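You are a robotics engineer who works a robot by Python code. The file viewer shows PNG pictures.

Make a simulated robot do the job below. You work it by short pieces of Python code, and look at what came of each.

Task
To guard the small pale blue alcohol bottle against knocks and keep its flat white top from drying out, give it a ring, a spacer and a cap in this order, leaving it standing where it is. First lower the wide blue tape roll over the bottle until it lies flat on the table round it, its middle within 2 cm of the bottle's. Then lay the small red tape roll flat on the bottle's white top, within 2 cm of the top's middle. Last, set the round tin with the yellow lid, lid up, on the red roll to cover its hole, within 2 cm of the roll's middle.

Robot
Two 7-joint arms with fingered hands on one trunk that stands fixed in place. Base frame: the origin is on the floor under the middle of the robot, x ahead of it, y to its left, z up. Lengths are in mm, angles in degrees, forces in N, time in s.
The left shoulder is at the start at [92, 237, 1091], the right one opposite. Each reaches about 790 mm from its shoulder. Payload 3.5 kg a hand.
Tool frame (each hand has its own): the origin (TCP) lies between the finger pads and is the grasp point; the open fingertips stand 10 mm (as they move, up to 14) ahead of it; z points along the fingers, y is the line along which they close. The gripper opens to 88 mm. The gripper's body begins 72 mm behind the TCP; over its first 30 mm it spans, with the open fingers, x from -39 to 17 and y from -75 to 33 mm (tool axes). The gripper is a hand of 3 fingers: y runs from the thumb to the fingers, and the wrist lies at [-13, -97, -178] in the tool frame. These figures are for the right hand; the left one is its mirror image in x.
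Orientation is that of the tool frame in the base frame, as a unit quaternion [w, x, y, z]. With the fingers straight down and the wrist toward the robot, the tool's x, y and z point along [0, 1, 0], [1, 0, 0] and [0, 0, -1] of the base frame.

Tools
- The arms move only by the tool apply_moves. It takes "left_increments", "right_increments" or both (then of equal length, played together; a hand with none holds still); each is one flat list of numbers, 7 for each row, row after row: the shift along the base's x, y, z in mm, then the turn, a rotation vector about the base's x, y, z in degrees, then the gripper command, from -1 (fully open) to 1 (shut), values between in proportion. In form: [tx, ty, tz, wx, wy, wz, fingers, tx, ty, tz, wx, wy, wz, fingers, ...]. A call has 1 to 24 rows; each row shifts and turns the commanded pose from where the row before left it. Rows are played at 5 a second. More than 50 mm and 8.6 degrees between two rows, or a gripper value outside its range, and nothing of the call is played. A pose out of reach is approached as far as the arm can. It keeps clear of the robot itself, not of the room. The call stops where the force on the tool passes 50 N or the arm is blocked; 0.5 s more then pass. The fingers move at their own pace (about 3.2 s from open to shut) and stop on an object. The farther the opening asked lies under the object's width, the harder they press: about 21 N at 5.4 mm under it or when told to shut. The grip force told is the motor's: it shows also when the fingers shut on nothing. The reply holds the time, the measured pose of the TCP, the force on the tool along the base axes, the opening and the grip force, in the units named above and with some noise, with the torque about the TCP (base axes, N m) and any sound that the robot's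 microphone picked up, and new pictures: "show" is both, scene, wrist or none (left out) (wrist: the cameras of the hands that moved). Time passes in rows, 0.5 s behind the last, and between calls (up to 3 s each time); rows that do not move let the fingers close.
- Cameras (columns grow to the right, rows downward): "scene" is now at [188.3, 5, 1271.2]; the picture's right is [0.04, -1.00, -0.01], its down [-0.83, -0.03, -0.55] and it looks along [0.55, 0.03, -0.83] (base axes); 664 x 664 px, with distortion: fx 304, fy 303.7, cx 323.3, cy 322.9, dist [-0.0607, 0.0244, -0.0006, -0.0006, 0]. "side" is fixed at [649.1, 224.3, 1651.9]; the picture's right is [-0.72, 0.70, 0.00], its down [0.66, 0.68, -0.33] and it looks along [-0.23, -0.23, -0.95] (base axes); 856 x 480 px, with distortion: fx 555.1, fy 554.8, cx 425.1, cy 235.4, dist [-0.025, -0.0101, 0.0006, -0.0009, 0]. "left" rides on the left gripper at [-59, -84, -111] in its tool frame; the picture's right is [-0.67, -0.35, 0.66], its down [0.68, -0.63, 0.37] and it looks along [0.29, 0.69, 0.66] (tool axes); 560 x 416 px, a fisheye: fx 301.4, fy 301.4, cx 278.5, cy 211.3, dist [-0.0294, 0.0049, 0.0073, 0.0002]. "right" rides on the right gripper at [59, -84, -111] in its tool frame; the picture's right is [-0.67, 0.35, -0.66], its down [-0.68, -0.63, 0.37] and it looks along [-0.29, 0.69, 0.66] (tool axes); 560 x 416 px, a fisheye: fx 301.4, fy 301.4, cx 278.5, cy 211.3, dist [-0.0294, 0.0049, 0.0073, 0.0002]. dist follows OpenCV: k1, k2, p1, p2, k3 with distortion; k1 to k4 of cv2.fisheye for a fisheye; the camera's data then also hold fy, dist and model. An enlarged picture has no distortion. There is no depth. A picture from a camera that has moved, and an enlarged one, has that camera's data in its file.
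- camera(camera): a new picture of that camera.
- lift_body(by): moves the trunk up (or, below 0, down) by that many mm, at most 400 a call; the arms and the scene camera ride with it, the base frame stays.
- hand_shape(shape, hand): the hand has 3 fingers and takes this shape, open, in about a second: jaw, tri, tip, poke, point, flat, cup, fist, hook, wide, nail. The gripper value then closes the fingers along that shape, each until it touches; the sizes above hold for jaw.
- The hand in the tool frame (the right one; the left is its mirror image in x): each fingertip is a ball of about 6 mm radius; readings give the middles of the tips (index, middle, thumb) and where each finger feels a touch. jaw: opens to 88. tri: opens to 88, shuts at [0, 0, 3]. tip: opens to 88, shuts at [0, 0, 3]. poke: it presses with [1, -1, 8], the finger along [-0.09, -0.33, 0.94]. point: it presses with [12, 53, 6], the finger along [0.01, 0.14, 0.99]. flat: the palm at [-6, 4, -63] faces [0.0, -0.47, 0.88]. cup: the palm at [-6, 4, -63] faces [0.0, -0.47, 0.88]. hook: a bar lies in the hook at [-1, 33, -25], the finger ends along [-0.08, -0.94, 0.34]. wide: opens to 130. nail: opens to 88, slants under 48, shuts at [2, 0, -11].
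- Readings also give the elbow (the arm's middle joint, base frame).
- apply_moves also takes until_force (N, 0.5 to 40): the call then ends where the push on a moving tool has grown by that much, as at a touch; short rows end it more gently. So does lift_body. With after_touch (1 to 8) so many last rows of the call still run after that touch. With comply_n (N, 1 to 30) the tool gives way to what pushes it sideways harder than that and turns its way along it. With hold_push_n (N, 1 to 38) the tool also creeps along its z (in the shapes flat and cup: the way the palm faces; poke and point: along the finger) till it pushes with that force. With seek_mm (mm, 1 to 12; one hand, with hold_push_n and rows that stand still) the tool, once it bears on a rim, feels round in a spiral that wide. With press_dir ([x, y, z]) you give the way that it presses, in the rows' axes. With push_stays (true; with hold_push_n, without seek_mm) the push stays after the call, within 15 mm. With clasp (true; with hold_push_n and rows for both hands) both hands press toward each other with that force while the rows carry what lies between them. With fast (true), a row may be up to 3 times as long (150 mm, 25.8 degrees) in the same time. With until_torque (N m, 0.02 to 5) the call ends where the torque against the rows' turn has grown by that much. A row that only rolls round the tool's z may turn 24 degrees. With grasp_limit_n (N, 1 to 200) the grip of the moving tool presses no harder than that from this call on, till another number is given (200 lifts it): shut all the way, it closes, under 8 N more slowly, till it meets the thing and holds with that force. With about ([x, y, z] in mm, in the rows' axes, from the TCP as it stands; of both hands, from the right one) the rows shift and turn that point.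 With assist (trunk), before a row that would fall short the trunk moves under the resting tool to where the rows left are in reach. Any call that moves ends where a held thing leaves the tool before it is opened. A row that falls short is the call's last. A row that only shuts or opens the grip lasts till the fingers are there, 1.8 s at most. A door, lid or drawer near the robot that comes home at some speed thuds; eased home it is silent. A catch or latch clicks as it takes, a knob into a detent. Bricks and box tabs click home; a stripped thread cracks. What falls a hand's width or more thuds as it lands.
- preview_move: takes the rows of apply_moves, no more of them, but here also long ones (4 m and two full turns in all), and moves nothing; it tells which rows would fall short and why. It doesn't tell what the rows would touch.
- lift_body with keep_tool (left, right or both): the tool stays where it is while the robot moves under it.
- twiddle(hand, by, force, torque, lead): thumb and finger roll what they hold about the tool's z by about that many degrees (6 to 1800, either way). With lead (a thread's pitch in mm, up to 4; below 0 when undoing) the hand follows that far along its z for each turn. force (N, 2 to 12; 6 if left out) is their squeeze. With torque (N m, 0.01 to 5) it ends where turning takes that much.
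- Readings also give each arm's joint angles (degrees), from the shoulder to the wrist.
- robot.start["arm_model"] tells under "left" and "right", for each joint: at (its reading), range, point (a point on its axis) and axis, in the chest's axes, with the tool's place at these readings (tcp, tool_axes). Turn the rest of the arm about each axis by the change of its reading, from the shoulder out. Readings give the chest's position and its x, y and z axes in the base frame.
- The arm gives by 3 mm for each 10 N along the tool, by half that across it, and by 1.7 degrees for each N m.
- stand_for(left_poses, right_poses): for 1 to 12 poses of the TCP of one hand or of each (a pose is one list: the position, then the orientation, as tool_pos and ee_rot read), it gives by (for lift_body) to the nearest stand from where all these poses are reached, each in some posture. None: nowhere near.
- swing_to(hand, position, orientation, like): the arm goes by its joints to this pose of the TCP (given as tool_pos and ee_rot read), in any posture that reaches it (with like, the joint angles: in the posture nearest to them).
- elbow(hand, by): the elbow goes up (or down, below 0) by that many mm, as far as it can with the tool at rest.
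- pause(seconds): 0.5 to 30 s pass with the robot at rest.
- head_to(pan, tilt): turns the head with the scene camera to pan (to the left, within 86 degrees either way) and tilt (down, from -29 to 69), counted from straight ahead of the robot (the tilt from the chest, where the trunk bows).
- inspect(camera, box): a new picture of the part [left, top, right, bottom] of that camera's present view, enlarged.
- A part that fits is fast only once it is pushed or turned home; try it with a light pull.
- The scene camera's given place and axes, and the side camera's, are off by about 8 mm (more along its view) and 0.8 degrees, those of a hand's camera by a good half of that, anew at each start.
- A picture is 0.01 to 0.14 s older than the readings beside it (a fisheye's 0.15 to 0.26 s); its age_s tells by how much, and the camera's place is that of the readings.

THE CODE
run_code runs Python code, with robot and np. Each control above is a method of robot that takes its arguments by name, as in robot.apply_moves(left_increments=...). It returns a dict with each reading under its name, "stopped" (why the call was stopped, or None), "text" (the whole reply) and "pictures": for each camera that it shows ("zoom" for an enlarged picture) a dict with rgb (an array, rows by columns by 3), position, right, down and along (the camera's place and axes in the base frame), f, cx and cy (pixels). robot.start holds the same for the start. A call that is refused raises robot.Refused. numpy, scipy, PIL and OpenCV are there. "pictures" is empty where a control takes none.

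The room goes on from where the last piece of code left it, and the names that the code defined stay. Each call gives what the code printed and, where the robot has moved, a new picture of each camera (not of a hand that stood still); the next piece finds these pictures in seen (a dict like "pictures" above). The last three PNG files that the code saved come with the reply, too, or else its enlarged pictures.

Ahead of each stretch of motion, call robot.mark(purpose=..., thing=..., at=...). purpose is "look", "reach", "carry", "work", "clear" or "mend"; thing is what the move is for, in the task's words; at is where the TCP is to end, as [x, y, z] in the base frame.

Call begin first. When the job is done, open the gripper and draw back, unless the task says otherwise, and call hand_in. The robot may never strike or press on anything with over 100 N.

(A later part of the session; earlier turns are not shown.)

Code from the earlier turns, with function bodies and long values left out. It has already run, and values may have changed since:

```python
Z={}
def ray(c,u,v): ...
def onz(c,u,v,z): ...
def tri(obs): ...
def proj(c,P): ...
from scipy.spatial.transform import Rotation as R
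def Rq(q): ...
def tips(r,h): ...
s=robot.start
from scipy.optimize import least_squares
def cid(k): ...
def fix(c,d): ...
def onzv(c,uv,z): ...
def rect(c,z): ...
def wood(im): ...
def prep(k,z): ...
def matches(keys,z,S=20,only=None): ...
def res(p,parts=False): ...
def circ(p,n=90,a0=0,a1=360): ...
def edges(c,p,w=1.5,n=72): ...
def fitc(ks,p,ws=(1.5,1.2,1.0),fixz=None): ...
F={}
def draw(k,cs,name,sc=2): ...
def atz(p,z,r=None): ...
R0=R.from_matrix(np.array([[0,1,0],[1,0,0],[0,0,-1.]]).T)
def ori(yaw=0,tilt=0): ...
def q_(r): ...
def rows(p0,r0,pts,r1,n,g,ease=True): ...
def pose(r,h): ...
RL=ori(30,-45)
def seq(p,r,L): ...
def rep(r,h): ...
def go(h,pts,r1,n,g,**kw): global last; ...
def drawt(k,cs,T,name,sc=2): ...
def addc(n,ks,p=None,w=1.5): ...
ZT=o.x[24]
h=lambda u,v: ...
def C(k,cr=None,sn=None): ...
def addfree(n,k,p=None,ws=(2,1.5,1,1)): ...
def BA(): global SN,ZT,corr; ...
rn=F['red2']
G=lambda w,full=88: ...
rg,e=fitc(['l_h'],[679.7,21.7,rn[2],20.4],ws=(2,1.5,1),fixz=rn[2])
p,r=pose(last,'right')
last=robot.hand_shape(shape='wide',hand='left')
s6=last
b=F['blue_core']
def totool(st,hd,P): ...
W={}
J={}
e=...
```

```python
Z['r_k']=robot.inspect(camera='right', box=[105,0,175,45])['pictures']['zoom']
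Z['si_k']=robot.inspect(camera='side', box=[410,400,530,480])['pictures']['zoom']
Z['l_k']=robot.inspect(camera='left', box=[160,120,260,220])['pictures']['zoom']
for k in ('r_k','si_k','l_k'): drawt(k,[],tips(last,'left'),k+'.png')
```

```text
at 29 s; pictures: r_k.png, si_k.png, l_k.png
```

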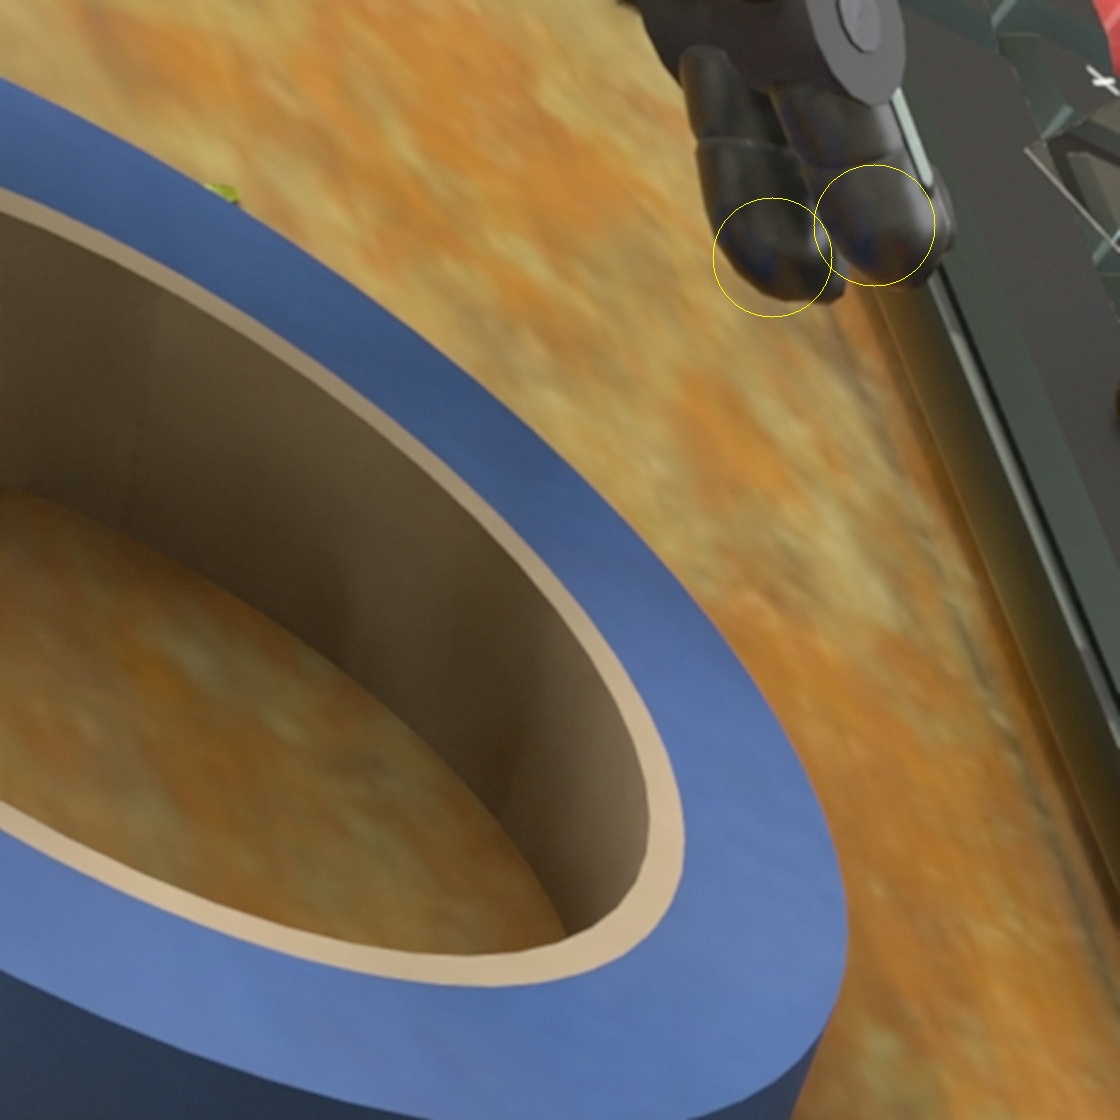

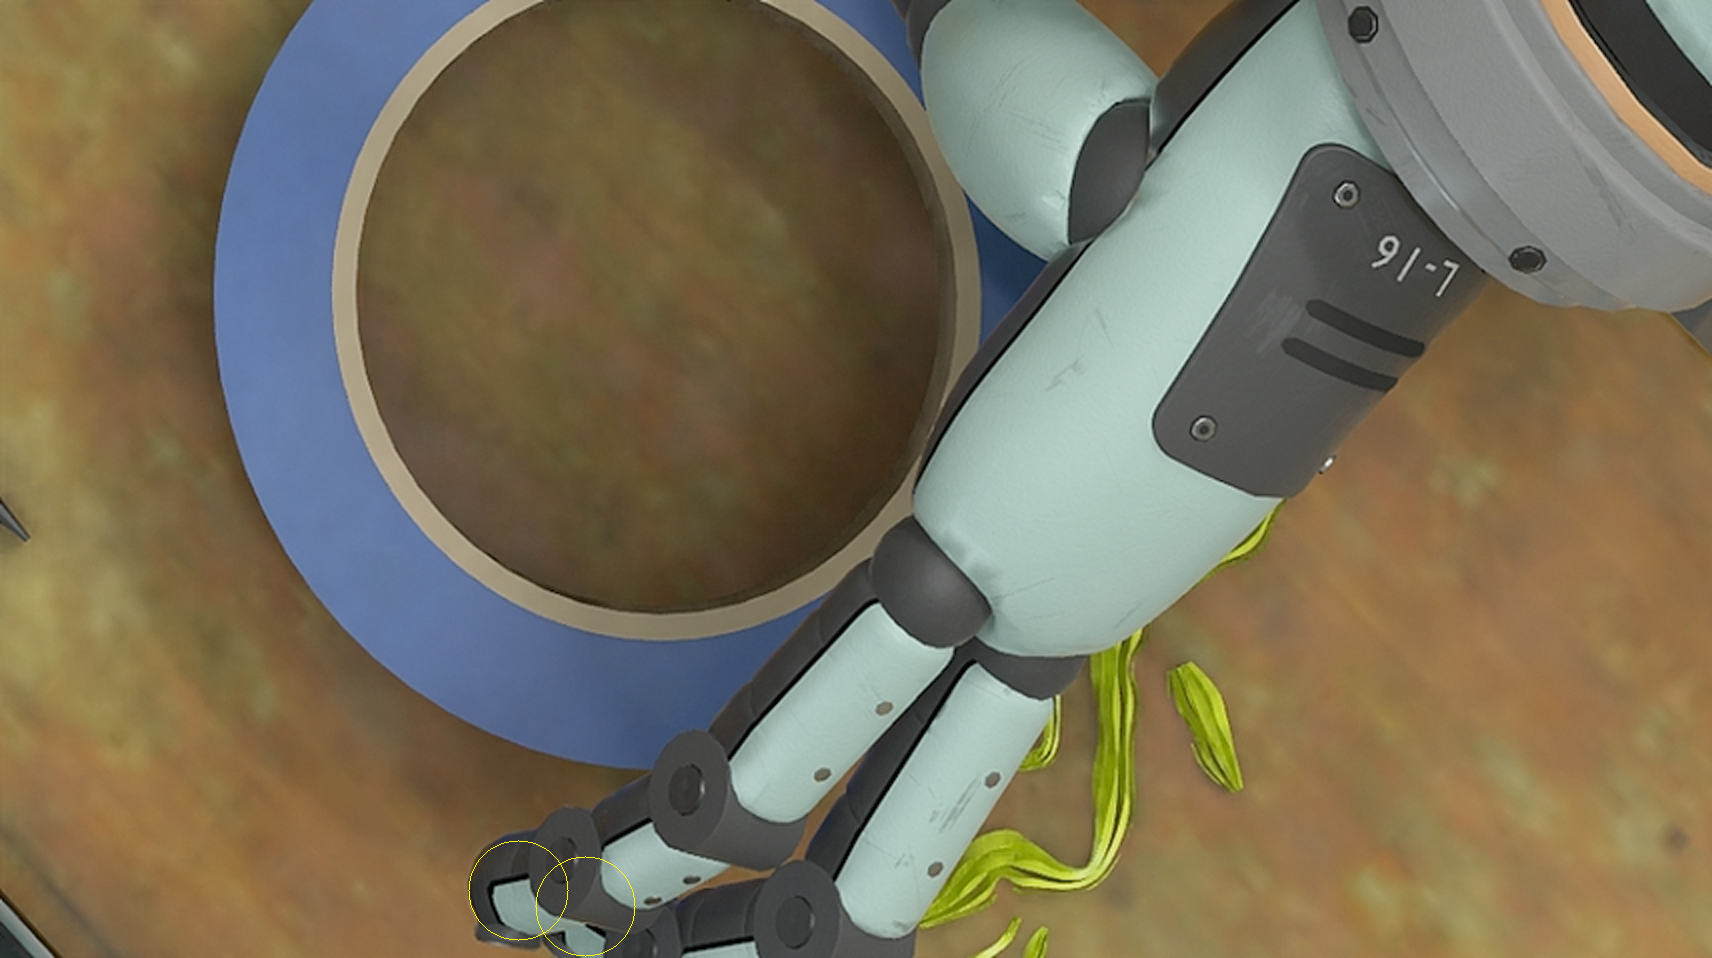

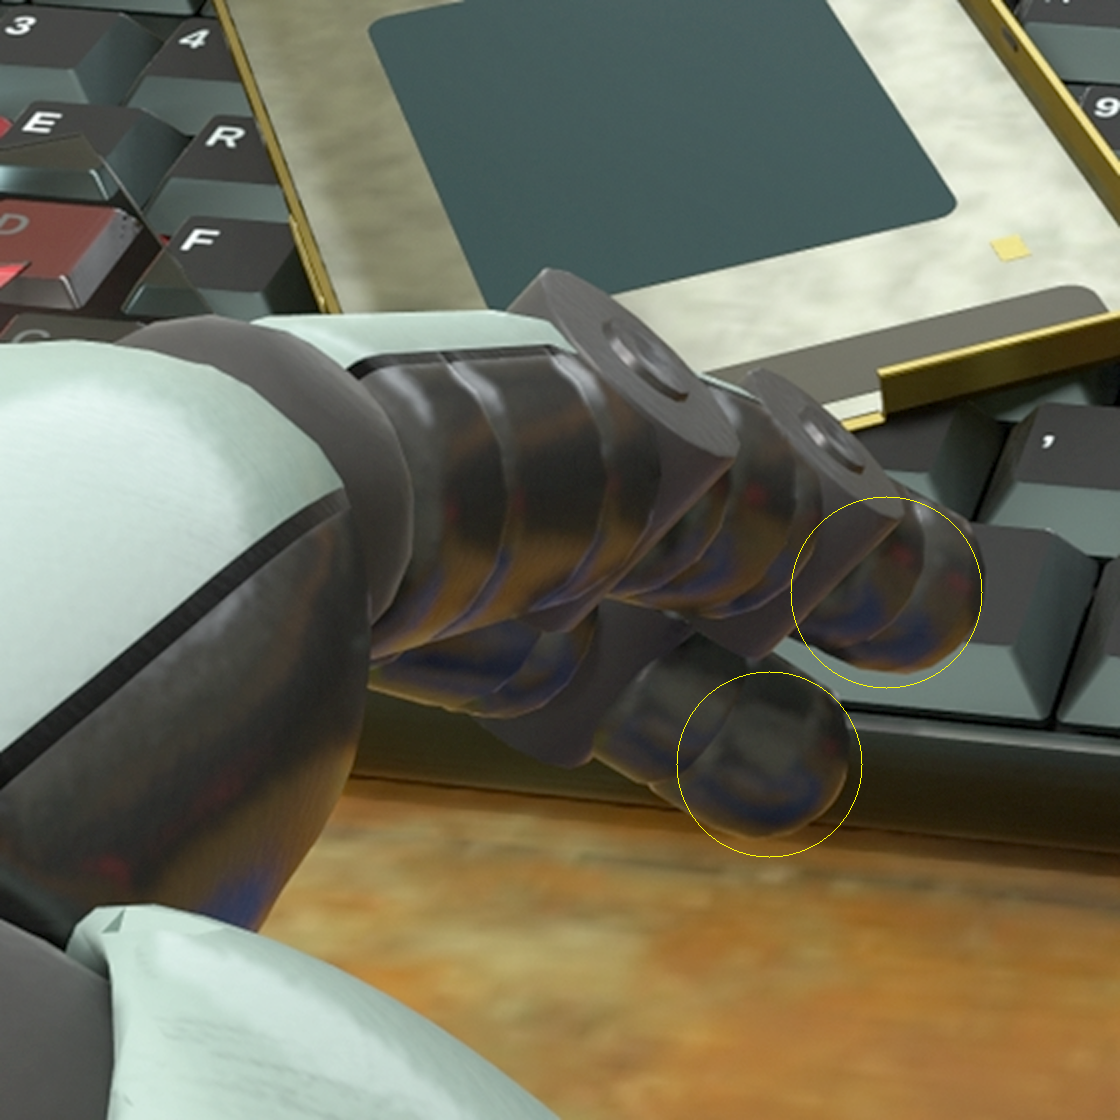

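```python
p6,r6=pose(s6,'left')
def onx(k,u,v,x):
    o,d=ray(C(k),*h(u,v));o=r6.inv().apply(o-p6-[0,0,1.3]);d=r6.inv().apply(d);return o+d*(x-o[0])/d[0]
mD=onx('si_k',642,947,3);mP=onx('si_k',795,920,3.5);print(mD,mP)
Wd=np.array([[[0,-70.5,-12,6.3],[.5,-55.3,-23.6,7.2],[1,-38.3,-47,8.5]],[[-5.5,70.3,-12,5.7],[-6,63.6,-25.3,6.2],[-6.5,53.1,-41.7,7]],[[9,70.4,-10.4,5.8],[10.5,mD[1],mD[2],6.3],[12,mP[1],mP[2],7.2]]])
Jw=np.array([[[0,-50.5,1,6.3],[0,-45.7,-17.4,7.2],[-1,-36,-45,8.5]],[[-5.5,49,1.7,5.7],[-6,42.8,-12.3,6.2],[-6.5,35.5,-32,7]],[[9,50.4,2.7,5.8],[10.5,53,-13,6.3],[12,51,-36,7.2]]])
tt=np.linspace(0,1,15)[:,None]
def sph(f,u):
    K=Wd[f]*(1-u)+Jw[f]*u
    return np.vstack([K[0]*(1-tt)+K[1]*tt,K[1]*(1-tt)+K[2]*tt])
RB=55.6
def gap(S,Rm,t):
    P=S[:,:3]@Rm.T+t;r=np.hypot(P[:,0],P[:,1]);dr=r-RB;dz=np.maximum(P[:,2]-25,0)
    d=np.where(dz>0,np.hypot(np.maximum(dr,0),dz),dr)-S[:,3];i=d.argmin()
    c=np.r_[P[i,:2]/r[i]*min(RB,r[i]),min(P[i,2],25)];n=c-P[i];n/=np.linalg.norm(n)+1e-9
    return d[i],c,n,i,(P[:,2]-S[:,3]).min()
def oriL(yaw,th,ph): return R.from_euler('z',yaw,degrees=True)*R.from_euler('y',-ph,degrees=True)*R.from_euler('x',-th,degrees=True)*R0
out=[]
for th in (45,50,55,60,65):
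  for ph in (0,2,4,6):
    Rm=oriL(0,th,ph).as_matrix()
    for d in (-8,-4,0,4,8,12):
        def f(x):
            u,c,z=x;t=np.array([c,d,z]);g=[gap(sph(i,u),Rm,t) for i in range(3)]
            return [g[0][0]+.7,min(g[1][0],g[2][0])+.7,min(a[4] for a in g)-3]
        o=least_squares(f,[.2,0,10]);u,c,z=o.x;t=np.array([c,d,z]);g=[gap(sph(i,u),Rm,t) for i in range(3)];g0=[gap(sph(i,0),Rm,t)[0] for i in range(3)]
        ang=lambda a,b:np.degrees(np.arccos(a@b/np.linalg.norm(b)))
        cf=(g[1][1]+g[2][1])/2;L=cf-g[0][1]
        off=abs(np.cross(L[:2]/np.linalg.norm(L[:2]),cf[:2]))
        out.append([th,ph,d,u,c,z,ang(g[0][2],L),ang(g[1][2],-L),ang(g[2][2],-L),g[1][0],g[2][0],g[0][3],g[1][3],g[2][3],g0[0],min(g0[1:]),off])
out=np.array(out);np.set_printoptions(precision=1,linewidth=200,threshold=100000)
print('th ph d u c z aT aI aM gI gM iT iI iM g0T g0F off');print(out[(out[:,1]>0)&(out[:,1]<6)])
```

```text
[  3.    72.32 -25.89] [  3.5   63.79 -47.09]
th ph d u c z aT aI aM gI gM iT iI iM g0T g0F off
[[ 45.    2.   -8.   -0.4 -12.7   1.4  48.1  39.3  34.9  -0.7   4.8  27.   12.   25.   -2.4 -10.4  19.9]
 [ 45.    2.   -4.   -0.3 -10.6   2.6  34.6  37.8  18.5  -0.7   4.9  25.   11.    0.   -2.2  -7.4  16.8]
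 [ 45.    2.    0.   -0.2  -8.6   3.8  35.7  39.   20.9  -0.7   5.1  24.   11.    0.   -1.7  -4.4  19.2]
 [ 45.    2.    4.   -0.   -6.8   5.   28.6  39.9  22.6  -0.7   5.2  22.   11.    0.   -0.9  -1.5  20.8]
 [ 45.    2.    8.    0.1  -5.1   6.3  29.4  35.1  25.1  -0.7   5.3  21.   10.    0.    0.    1.6  23. ]
 [ 45.    2.   12.    0.2  -3.5   7.5  26.5  36.4  26.8  -0.7   5.5  19.   10.    0.    1.2   4.7  24.6]
 [ 45.    4.   -8.   -0.3 -11.9   3.6  38.5  46.5  16.1  -0.7   2.8  26.    7.    0.   -2.   -7.3  13.3]
 [ 45.    4.   -4.   -0.2 -10.2   4.2  34.8  43.7  18.7  -0.7   3.3  25.    7.    0.   -1.8  -5.2  15.9]
 [ 45.    4.    0.   -0.1  -8.5   5.   32.1  41.1  21.2  -0.7   3.8  24.    7.    0.   -1.3  -3.1  18.3]
 [ 45.    4.    4.    0.   -6.8   5.8  30.3  38.9  23.6  -0.7   4.3  23.    7.    0.   -0.7  -0.6  20.7]
 [ 45.    4.    8.    0.1  -5.1   6.6  29.3  37.1  26.1  -0.7   4.8  22.    7.    0.    0.1   2.1  23. ]
 [ 45.    4.   12.    0.2  -3.4   7.6  26.4  41.4  27.6  -0.7   5.2  20.    8.    0.    1.1   5.1  24.8]
 [ 50.    2.   -8.   -0.4 -12.9   3.   39.2  46.4  18.3  -0.7   4.5  28.   12.    0.   -2.1 -10.4  17.5]
 [ 50.    2.   -4.   -0.3 -10.5   4.3  34.7  40.3  19.9  -0.7   4.6  26.   11.    0.   -1.9  -6.6  18.9]
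 [ 50.    2.    0.   -0.1  -8.4   5.5  29.8  41.1  21.5  -0.7   4.7  24.   11.    0.   -1.4  -3.6  20.4]
 [ 50.    2.    4.    0.   -6.4   6.6  25.9  41.9  23.   -0.7   4.7  22.   11.    0.   -0.6  -0.5  21.9]
 [ 50.    2.    8.    0.1  -4.7   7.8  27.4  37.6  25.5  -0.7   4.8  21.   10.    0.    0.4   2.6  23.9]
 [ 50.    2.   12.    0.3  -3.    9.   27.1  38.8  27.1  -0.7   4.9  19.   10.    0.    1.5   5.8  25.4]
 [ 50.    4.   -8.   -0.3 -12.4   4.5  31.5  46.8  17.7  -0.7   2.8  27.    7.    0.   -1.9  -7.7  15.5]
 [ 50.    4.   -4.   -0.2 -10.4   5.2  30.4  43.6  20.2  -0.7   3.3  26.    7.    0.   -1.6  -5.2  17.9]
 [ 50.    4.    0.   -0.1  -8.4   5.9  29.7  40.9  22.6  -0.7   3.7  25.    7.    0.   -1.2  -2.7  20.2]
 [ 50.    4.    4.    0.   -6.5   6.7  24.7  44.7  24.   -0.7   4.1  23.    8.    0.   -0.5   0.   21.9]
 [ 50.    4.    8.    0.1  -4.7   7.5  26.1  42.4  26.4  -0.7   4.5  22.    8.    0.    0.4   2.9  24.1]
 [ 50.    4.   12.    0.3  -2.9   8.4  28.1  40.7  28.7  -0.7   4.9  21.    8.    0.    1.4   6.   26.3]
 [ 55.    2.   -8.   -0.4 -13.2   4.5  33.5  46.4  19.7  -0.7   4.3  29.   12.    0.   -1.8 -10.   19.6]
 [ 55.    2.   -4.   -0.2 -10.5   5.8  31.9  41.3  21.3  -0.7   4.3  27.   11.    0.   -1.7  -5.9  20.8]
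 [ 55.    2.    0.   -0.1  -8.1   7.   29.4  42.1  22.7  -0.7   4.3  25.   11.    0.   -1.2  -2.8  22.1]
 [ 55.    2.    4.    0.   -6.1   8.1  27.2  43.   24.1  -0.7   4.3  23.   11.    0.   -0.4   0.4  23.5]
 [ 55.    2.    8.    0.2  -4.3   9.2  26.4  38.9  25.7  -0.7   4.3  21.   10.    0.    0.6   3.6  24.7]
 [ 55.    2.   12.    0.3  -2.6  10.3  28.5  36.3  28.2  -0.7   4.4  20.    9.    0.    1.9   6.8  26.6]
 [ 55.    4.   -8.   -0.3 -13.    5.5  30.4  46.6  20.   -0.7   2.7  29.    7.    0.   -1.6  -8.2  18.3]
 [ 55.    4.   -4.   -0.2 -10.5   6.2  31.3  49.5  22.2  -0.7   3.2  28.    8.    0.   -1.5  -5.   20.7]
 [ 55.    4.    0.   -0.1  -8.3   6.9  26.9  45.9  23.7  -0.7   3.6  26.    8.    0.   -1.   -2.3  22.2]
 [ 55.    4.    4.    0.1  -6.1   7.7  25.2  42.9  25.2  -0.7   4.   24.    8.    0.   -0.4   0.7  23.6]
 [ 55.    4.    8.    0.2  -4.1   8.5  27.4  41.   27.5  -0.7   4.3  23.    8.    0.    0.5   3.8  25.7]
 [ 55.    4.   12.    0.3  -2.2   9.2  28.5  37.8  28.1  -0.7   4.6  20.    8.    0.    1.6   7.   26.4]
 [ 60.    2.   -8.   -0.4 -13.1   6.2  24.5  44.6  20.1  -0.7   4.1  29.   12.    0.   -1.8  -9.6  20.7]
 [ 60.    2.   -4.   -0.2 -10.4   7.4  28.3  45.8  22.2  -0.7   4.   28.   12.    0.   -1.5  -5.5  22.7]
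 [ 60.    2.    0.   -0.1  -7.9   8.5  27.8  41.9  23.8  -0.7   4.   26.   11.    0.   -1.   -2.2  23.8]
 [ 60.    2.    4.    0.1  -5.7   9.5  27.5  42.8  25.1  -0.7   3.9  24.   11.    0.   -0.2   1.2  25.1]
 [ 60.    2.    8.    0.2  -3.8  10.5  27.9  39.7  26.7  -0.7   3.9  22.   10.    0.    0.9   4.5  26.1]
 [ 60.    2.   12.    0.3  -2.1  11.4  28.7  36.   27.3  -0.7   3.8  19.    9.    0.    2.1   7.8  26.5]
 [ 60.    4.   -8.   -0.3 -12.9   6.7  21.3  50.1  20.3  -0.7   2.8  29.    8.    0.   -1.7  -7.4  19.6]
 [ 60.    4.   -4.   -0.2 -10.4   7.3  26.1  47.   23.5  -0.7   3.2  29.    8.    0.   -1.3  -4.7  22.5]
 [ 60.    4.    0.   -0.   -7.9   8.   25.8  48.5  24.7  -0.7   3.5  27.    9.    0.   -0.9  -1.7  24. ]
 [ 60.    4.    4.    0.1  -5.5   8.7  27.3  45.4  26.1  -0.7   3.8  25.    9.    0.   -0.2   1.5  25.3]
 [ 60.    4.    8.    0.2  -3.4   9.4  27.9  41.6  26.5  -0.7   4.1  22.    9.    0.    0.8   4.7  25.9]
 [ 60.    4.   12.    0.3  -1.7  10.   27.7  37.5  26.1  -0.7   4.2  18.    9.    0.    2.1   7.8  25.8]
 [ 65.    2.   -8.   -0.4 -12.5   7.9  24.1  60.8  19.5  -0.7   4.3  29.   17.    0.   -1.9  -8.8  22.5]
 [ 65.    2.   -4.   -0.2 -10.    8.9  26.9  56.9  22.6  -0.7   4.   29.   16.    0.   -1.3  -5.   25. ]
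 [ 65.    2.    0.   -0.   -7.4   9.9  27.3  44.5  24.6  -0.7   3.8  27.   12.    0.   -0.8  -1.4  25.5]
 [ 65.    2.    4.    0.1  -5.1  10.8  27.9  41.1  25.2  -0.7   3.6  24.   11.    0.   -0.    2.1  25.7]
 [ 65.    2.    8.    0.3  -3.2  11.7  28.3  41.   25.5  -0.7   3.5  21.   11.    0.    1.1   5.4  26.2]
 [ 65.    2.   12.    0.4  -1.8  12.4  27.6  36.5  25.1  -0.7   3.4  17.   10.    0.    2.6   8.5  25.7]
 [ 65.    4.   -8.   -0.3 -12.2   8.   22.3  54.6  20.2  -0.7   3.   29.   10.    0.   -1.6  -6.6  20.9]
 [ 65.    4.   -4.   -0.2  -9.8   8.5  25.6  51.7  23.3  -0.7   3.3  29.   10.    0.   -1.2  -4.   23.7]
 [ 65.    4.    0.   -0.   -7.1   9.1  27.9  48.5  25.5  -0.7   3.6  28.   10.    0.   -0.7  -0.9  25.7]
 [ 65.    4.    4.    0.1  -4.8   9.7  27.4  43.6  25.   -0.7   3.8  24.   10.    0.    0.1   2.3  25.5]
 [ 65.    4.    8.    0.3  -2.9  10.2  27.   39.4  24.5  -0.7   3.8  20.   10.    0.    1.2   5.4  25.2]
 [ 65.    4.   12.    0.4  -1.4  10.7  27.5  36.9  24.9  -0.7   3.9  17.   10.    0.    2.7   8.4  25.7]]
at 29 s; pictures: none, as the robot has not moved
```

```python
from scipy.optimize import linprog, brentq
tt=np.linspace(0,1,41)[:,None]
def minmu(cs,Wt=1.1,N=14):
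    def feas(mu):
        cols=[];nrm=[]
        for j,(c,n) in enumerate(cs):
            a=np.cross(n,[0,0,1.]);a/=np.linalg.norm(a);b=np.cross(n,a)
            for k in range(16):
                f=n+mu*(a*np.cos(k*np.pi/8)+b*np.sin(k*np.pi/8));cols.append(np.r_[f,np.cross(c-[0,0,12.5],f)]);nrm.append(f[0] if j==0 else 0)
        Aeq=np.vstack([np.array(cols).T,nrm]);return linprog(np.zeros(len(cols)),A_eq=Aeq,b_eq=[0,0,Wt,0,0,0,N]).status==0
    lo,hi=0.1,1.5
    if not feas(hi): return 9
    for _ in range(7):
        m=(lo+hi)/2
        if feas(m):hi=m
        else:lo=m
    return hi
out=[]
ang=lambda a,b:np.degrees(np.arccos(a@b/np.linalg.norm(b)))
for th in (30,38,45,52,60):
  for ph in (-4,0,3,6,9):
    Rm=oriL(0,th,ph).as_matrix()
    for d in (0,5,10,15,20,25):
      for cl in (2.5,7,12):
        def f(x):
            u,c,z=x;t=np.array([c,d,z]);g=[gap(sph(i,u),Rm,t) for i in range(3)]
            return [g[0][0]+2,(g[1][0]+g[2][0])/2+1.5,min(a[4] for a in g)-cl]
        o=least_squares(f,[.2,0,10]);u,c,z=o.x;t=np.array([c,d,z]);g0=[gap(sph(i,0),Rm,t)[0] for i in range(3)]
        if o.cost>.01 or g0[0]+min(g0[1:])<2: continue
        try: us=[u]+[brentq(lambda v:gap(sph(i,v),Rm,t)[0]+1.5,-.2,u+.45) for i in (1,2)]
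        except ValueError: continue
        g=[gap(sph(i,us[i]),Rm,t) for i in range(3)]
        cf=(g[1][1]+g[2][1])/2;L=cf-g[0][1];off=abs(L[0]*cf[1]-L[1]*cf[0])/np.hypot(*L[:2])
        out.append([100*minmu([(a[1],a[2]) for a in g]),th,ph,d,cl,*(100*np.array(us)),c,z,ang(g[0][2],L),ang(g[1][2],-L),ang(g[2][2],-L),g[0][3],g[1][3],g[2][3],*[a[1][2] for a in g],*[100*a[2][2] for a in g],g0[0],min(g0[1:]),off])
out=np.array(out);out=out[out[:,0].argsort()]
print('   mu   th   ph    d   cl   uT   uI   uM    c    z   aT   aI   aM   iT   iI   iM   hT   hI   hM  nzT  nzI  nzM  g0T  g0F  off')
for row in list(out[:30])+[out[out[:,1]==th][k] for th in (30,38,45,52,60) for k in range(3)]: print(''.join('%5.0f'%v for v in row))
np.set_printoptions(precision=2)
```

```text
code24:8: RuntimeWarning: invalid value encountered in divide
  a=np.cross(n,[0,0,1.]);a/=np.linalg.norm(a);b=np.cross(n,a)
Traceback (most recent call last):
  File "code24", line 35, in <module>
    out.append([100*minmu([(a[1],a[2]) for a in g]),th,ph,d,cl,*(100*np.array(us)),c,z,ang(g[0][2],L),ang(g[1][2],-L),ang(g[2][2],-L),g[0][3],g[1][3],g[2][3],*[a[1][2] for a in g],*[100*a[2][2] for a in g],g0[0],min(g0[1:]),off])
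                    ~~~~~^^^^^^^^^^^^^^^^^^^^^^^^^^
  File "code24", line 13, in minmu
    if not feas(hi): return 9
           ~~~~^^^^
  File "code24", line 11, in feas
    Aeq=np.vstack([np.array(cols).T,nrm]);return linprog(np.zeros(len(cols)),A_eq=Aeq,b_eq=[0,0,Wt,0,0,0,N]).status==0
                                                 ~~~~~~~^^^^^^^^^^^^^^^^^^^^^^^^^^^^^^^^^^^^^^^^^^^^^^^^^^^^
ValueError: Invalid input for linprog: A_eq must not contain values inf, nan, or None
at 29 s; pictures: none, as the robot has not moved
```

```python
out=[]
for th in (30,38,45,52,60):
  for ph in (-4,0,3,6,9):
    Rm=oriL(0,th,ph).as_matrix()
    for d in (0,5,10,15,20,25):
      for cl in (2.5,7,12):
        def f(x):
            u,c,z=x;t=np.array([c,d,z]);g=[gap(sph(i,u),Rm,t) for i in range(3)]
            return [g[0][0]+2,(g[1][0]+g[2][0])/2+1.5,min(a[4] for a in g)-cl]
        o=least_squares(f,[.2,0,10]);u,c,z=o.x;t=np.array([c,d,z]);g0=[gap(sph(i,0),Rm,t)[0] for i in range(3)]
        if o.cost>.01 or g0[0]+min(g0[1:])<2: continue
        try:
            us=[u]+[brentq(lambda v:gap(sph(i,v),Rm,t)[0]+1.5,-.2,u+.45) for i in (1,2)]
            g=[gap(sph(i,us[i]),Rm,t) for i in range(3)];mu=minmu([(a[1],a[2]) for a in g])
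        except ValueError: continue
        cf=(g[1][1]+g[2][1])/2;L=cf-g[0][1];off=abs(L[0]*cf[1]-L[1]*cf[0])/np.hypot(*L[:2])
        out.append([100*mu,th,ph,d,cl,*(100*np.array(us)),c,z,ang(g[0][2],L),ang(g[1][2],-L),ang(g[2][2],-L),g[0][3],g[1][3],g[2][3],*[a[1][2] for a in g],*[100*a[2][2] for a in g],g0[0],min(g0[1:]),off])
out=np.array(out);out=out[out[:,0].argsort()]
print('   mu   th   ph    d   cl   uT   uI   uM    c    z   aT   aI   aM   iT   iI   iM   hT   hI   hM  nzT  nzI  nzM  g0T  g0F  off')
for row in list(out[:30])+[out[out[:,1]==th][k] for th in (30,38,45,52,60) for k in range(3)]: print(''.join('%5.0f'%v for v in row))
np.set_printoptions(precision=2)
```

```text
mu   th   ph    d   cl   uT   uI   uM    c    z   aT   aI   aM   iT   iI   iM   hT   hI   hM  nzT  nzI  nzM  g0T  g0F  off
   56   52    0    5    2   27   18   38   -5   11   26   38   20   48   26    0   25   25    7  -37  -45    0    1    3   19
   58   45    0    5    2   25   14   37   -5   10   29   36   20   47   26    0   25   25    7  -47  -45    0    0    2   18
   58   60    0    5    2   29   20   38   -5   13   26   39   21   52   27    0   25   25    8  -32  -44    0    1    3   21
   59   30    0   10    2   29   14   46   -5    7   28   33   22   44   28    0   25   25    6  -45  -40    0    1    2   18
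   61   38    0   10    2   34   21   48   -4    9   29   34   23   44   26    0   25   25    7  -44  -40    0    2    4   20
   62   45    0   10    2   37   26   50   -4   11   27   35   23   44   25    0   25   25    7  -36  -40    0    2    5   21
   64   52    0   10    2   40   30   50   -3   12   26   35   24   45   24    0   25   25    7  -28  -36    0    2    6   22
   65   30   -4   15    7   63   53   75    0   19   31   25   22    1   13    0   25   25   12  -49  -30    0   11   12   17
   65   38   -4   20    2   67   55   80   -0   17   29   28   27   12   23    0   25   25    7  -37  -21    0    9   12   23
   65   52   -4   20    2   70   62   78    0   19   28   28   26    9   20    0   25   25    8  -31  -16    0    9   14   23
   65   60    0   10    2   42   34   51   -3   14   25   37   24   47   25    0   25   25    8  -15  -36    0    2    7   23
   65   60   -4   20    2   70   64   77    0   19   28   28   25    9   19    0   25   25    8  -32  -11    0    8   15   24
   65   38    3    5    7   26   18   37   -5   10   26   37   20   47   11    0   25   25   12  -42  -52    0    1    3   15
   66   30    3    5    7   25   16   36   -5    9   28   37   18   45   12    0   25   25   13  -46  -54    0    1    2   13
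   66   30    0   15    2   42   26   60   -4    9   29   33   26   42   27    0   25   25    6  -41  -36    0    3    5   22
   66   30   -4   20    2   65   50   81   -1   15   30   30   28   14   26    0   25   25    7  -40  -28    0    9   11   23
   66   45    3    5    7   28   20   37   -5   11   25   38   21   49   10    0   25   25   12  -38  -52    0    1    3   17
   66   45   -4   20    2   69   59   80   -0   18   30   28   27   11   21    0   25   25    7  -38  -17    0    9   13   23
   67   45   -4   15    2   59   50   70   -0   17   32   29   23   13   23    0   25   25    7  -51  -28    0    7   11   20
   67   30   -4   20    7   71   59   85    0   20   31   26   27    1   12    0   25   25   11  -44  -26    0   12   13   21
   67   38   -4   15    2   57   46   70   -1   16   32   27   23   14   24    0   25   25    7  -51  -26    0    7   10   20
   67   60    3    5    2   27   16   38   -5    9   27   43   25   65   28    0   25   25    7    0  -47    0   -0    2   25
   67   60    3   10    2   42   32   54   -3   10   27   38   25   52   26    0   22   25    7    0  -39    0    1    6   25
   68   60    3   15    2   56   46   68   -1   11   27   34   26   40   24    0   19   25    7    0  -30    0    3   10   25
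   68   60   -4   15    2   61   55   68   -0   19   33   28   22   13   21    0   25   25    8  -51  -20    0    6   12   21
   68   38    3   10    2   28   14   45   -5    6   27   38   25   55   25    0   25   25    7  -33  -45    0    0    2   22
   68   38    0   15    7   56   46   68   -2   16   30   31   25   25   10    0   25   25   12  -44  -37    0    5   10   20
   69   60    0    0    7   31   28   34   -4   17   34   44   15   40    8    0   25   25   13  -57  -63    0    1    5   13
   69   30    0   15    7   53   41   67   -2   14   30   33   25   26   14    0   25   25   11  -45  -41    0    5    9   20
   69   30    3   10    7   35   24   48   -4   10   25   34   23   43   11    0   25   25   12  -37  -47    0    2    4   17
   59   30    0   10    2   29   14   46   -5    7   28   33   22   44   28    0   25   25    6  -45  -40    0    1    2   18
   65   30   -4   15    7   63   53   75    0   19   31   25   22    1   13    0   25   25   12  -49  -30    0   11   12   17
   66   30    3    5    7   25   16   36   -5    9   28   37   18   45   12    0   25   25   13  -46  -54    0    1    2   13
   61   38    0   10    2   34   21   48   -4    9   29   34   23   44   26    0   25   25    7  -44  -40    0    2    4   20
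   65   38   -4   20    2   67   55   80   -0   17   29   28   27   12   23    0   25   25    7  -37  -21    0    9   12   23
   65   38    3    5    7   26   18   37   -5   10   26   37   20   47   11    0   25   25   12  -42  -52    0    1    3   15
   58   45    0    5    2   25   14   37   -5   10   29   36   20   47   26    0   25   25    7  -47  -45    0    0    2   18
   62   45    0   10    2   37   26   50   -4   11   27   35   23   44   25    0   25   25    7  -36  -40    0    2    5   21
   66   45    3    5    7   28   20   37   -5   11   25   38   21   49   10    0   25   25   12  -38  -52    0    1    3   17
   56   52    0    5    2   27   18   38   -5   11   26   38   20   48   26    0   25   25    7  -37  -45    0    1    3   19
   64   52    0   10    2   40   30   50   -3   12   26   35   24   45   24    0   25   25    7  -28  -36    0    2    6   22
   65   52   -4   20    2   70   62   78    0   19   28   28   26    9   20    0   25   25    8  -31  -16    0    9   14   23
   58   60    0    5    2   29   20   38   -5   13   26   39   21   52   27    0   25   25    8  -32  -44    0    1    3   21
   65   60    0   10    2   42   34   51   -3   14   25   37   24   47   25    0   25   25    8  -15  -36    0    2    7   23
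   65   60   -4   20    2   70   64   77    0   19   28   28   25    9   19    0   25   25    8  -32  -11    0    8   15   24
at 29 s; pictures: none, as the robot has not moved
```

```python
tg=np.r_[F['blue_core'][:2],750.6]+R.from_euler('z',30,degrees=True).apply([-3.5,9.5,12.5]);print(tg)
robot.mark(purpose='reach',thing='wide blue tape roll',at=tg.round(1).tolist())
p,r=pose(last,'left')
rw=rows(p,r,[[tg[0],tg[1],790],tg],RL,6,-1)
last=robot.apply_moves(left_increments=rw+[0,0,0,0,0,0,-1]+[0,0,0,0,0,0,G(106,130)]*2,grasp_limit_n=12);rep(last,'left');s7=last
Z['l_m']=robot.inspect(camera='left', box=[180,110,460,410])['pictures']['zoom']
Z['si_m']=robot.inspect(camera='side', box=[380,360,560,480])['pictures']['zoom']
Z['sc_m']=robot.inspect(camera='scene', box=[165,235,275,345])['pictures']['zoom']
Z['r_m']=robot.inspect(camera='right', box=[40,0,190,100])['pictures']['zoom']
for k in ('r_m','si_m','sc_m'): drawt(k,[b,atz(b,b[2],56),atz(b,ZT,56)],tips(last,'left'),k+'.png')
```

```text
[611.96 256.63 763.1 ]
t 31.9 stopped None
  tool_pos [611.3, 256.5, 763.5]
  ee_rot [0.332, 0.464, 0.799, -0.19]
  wrist_force [0.5, 0.9, 1.5]
  moment [-0.01, 0.06, 0.0]
  width 113.8
  grip_force 11.7
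  fingertips [[-5.9, 60.0, -4.7], [9.3, 62.0, -5.0], [-0.1, -58.3, -3.4]]
  joint angles [30.6, 51.6, -27.6, 97.0, 39.5, -43.4, 101.0]
  elbow [197.6, 453.0, 906.0]
  {'left_mean force': [-0.09, -0.14, 0.25], 'left_touch': [[-5.8, 56.0, -7.2], None, [2.8, -45.4, -18.8]], 'right_mean force': [-0.01, -0.17, -0.19], 'right_touch': [[4.2, 30.8, 2.9], [-8.4, 31.6, 2.8], [-0.6, -29.1, 2.6]], "left joints allow a turn about the tool's z of": [130.0, -80.0], 'chest position': [37.4, 0.8, 1091.5]}
at 32 s; pictures: scene, left, side, r_m.png, si_m.png, sc_m.png
```

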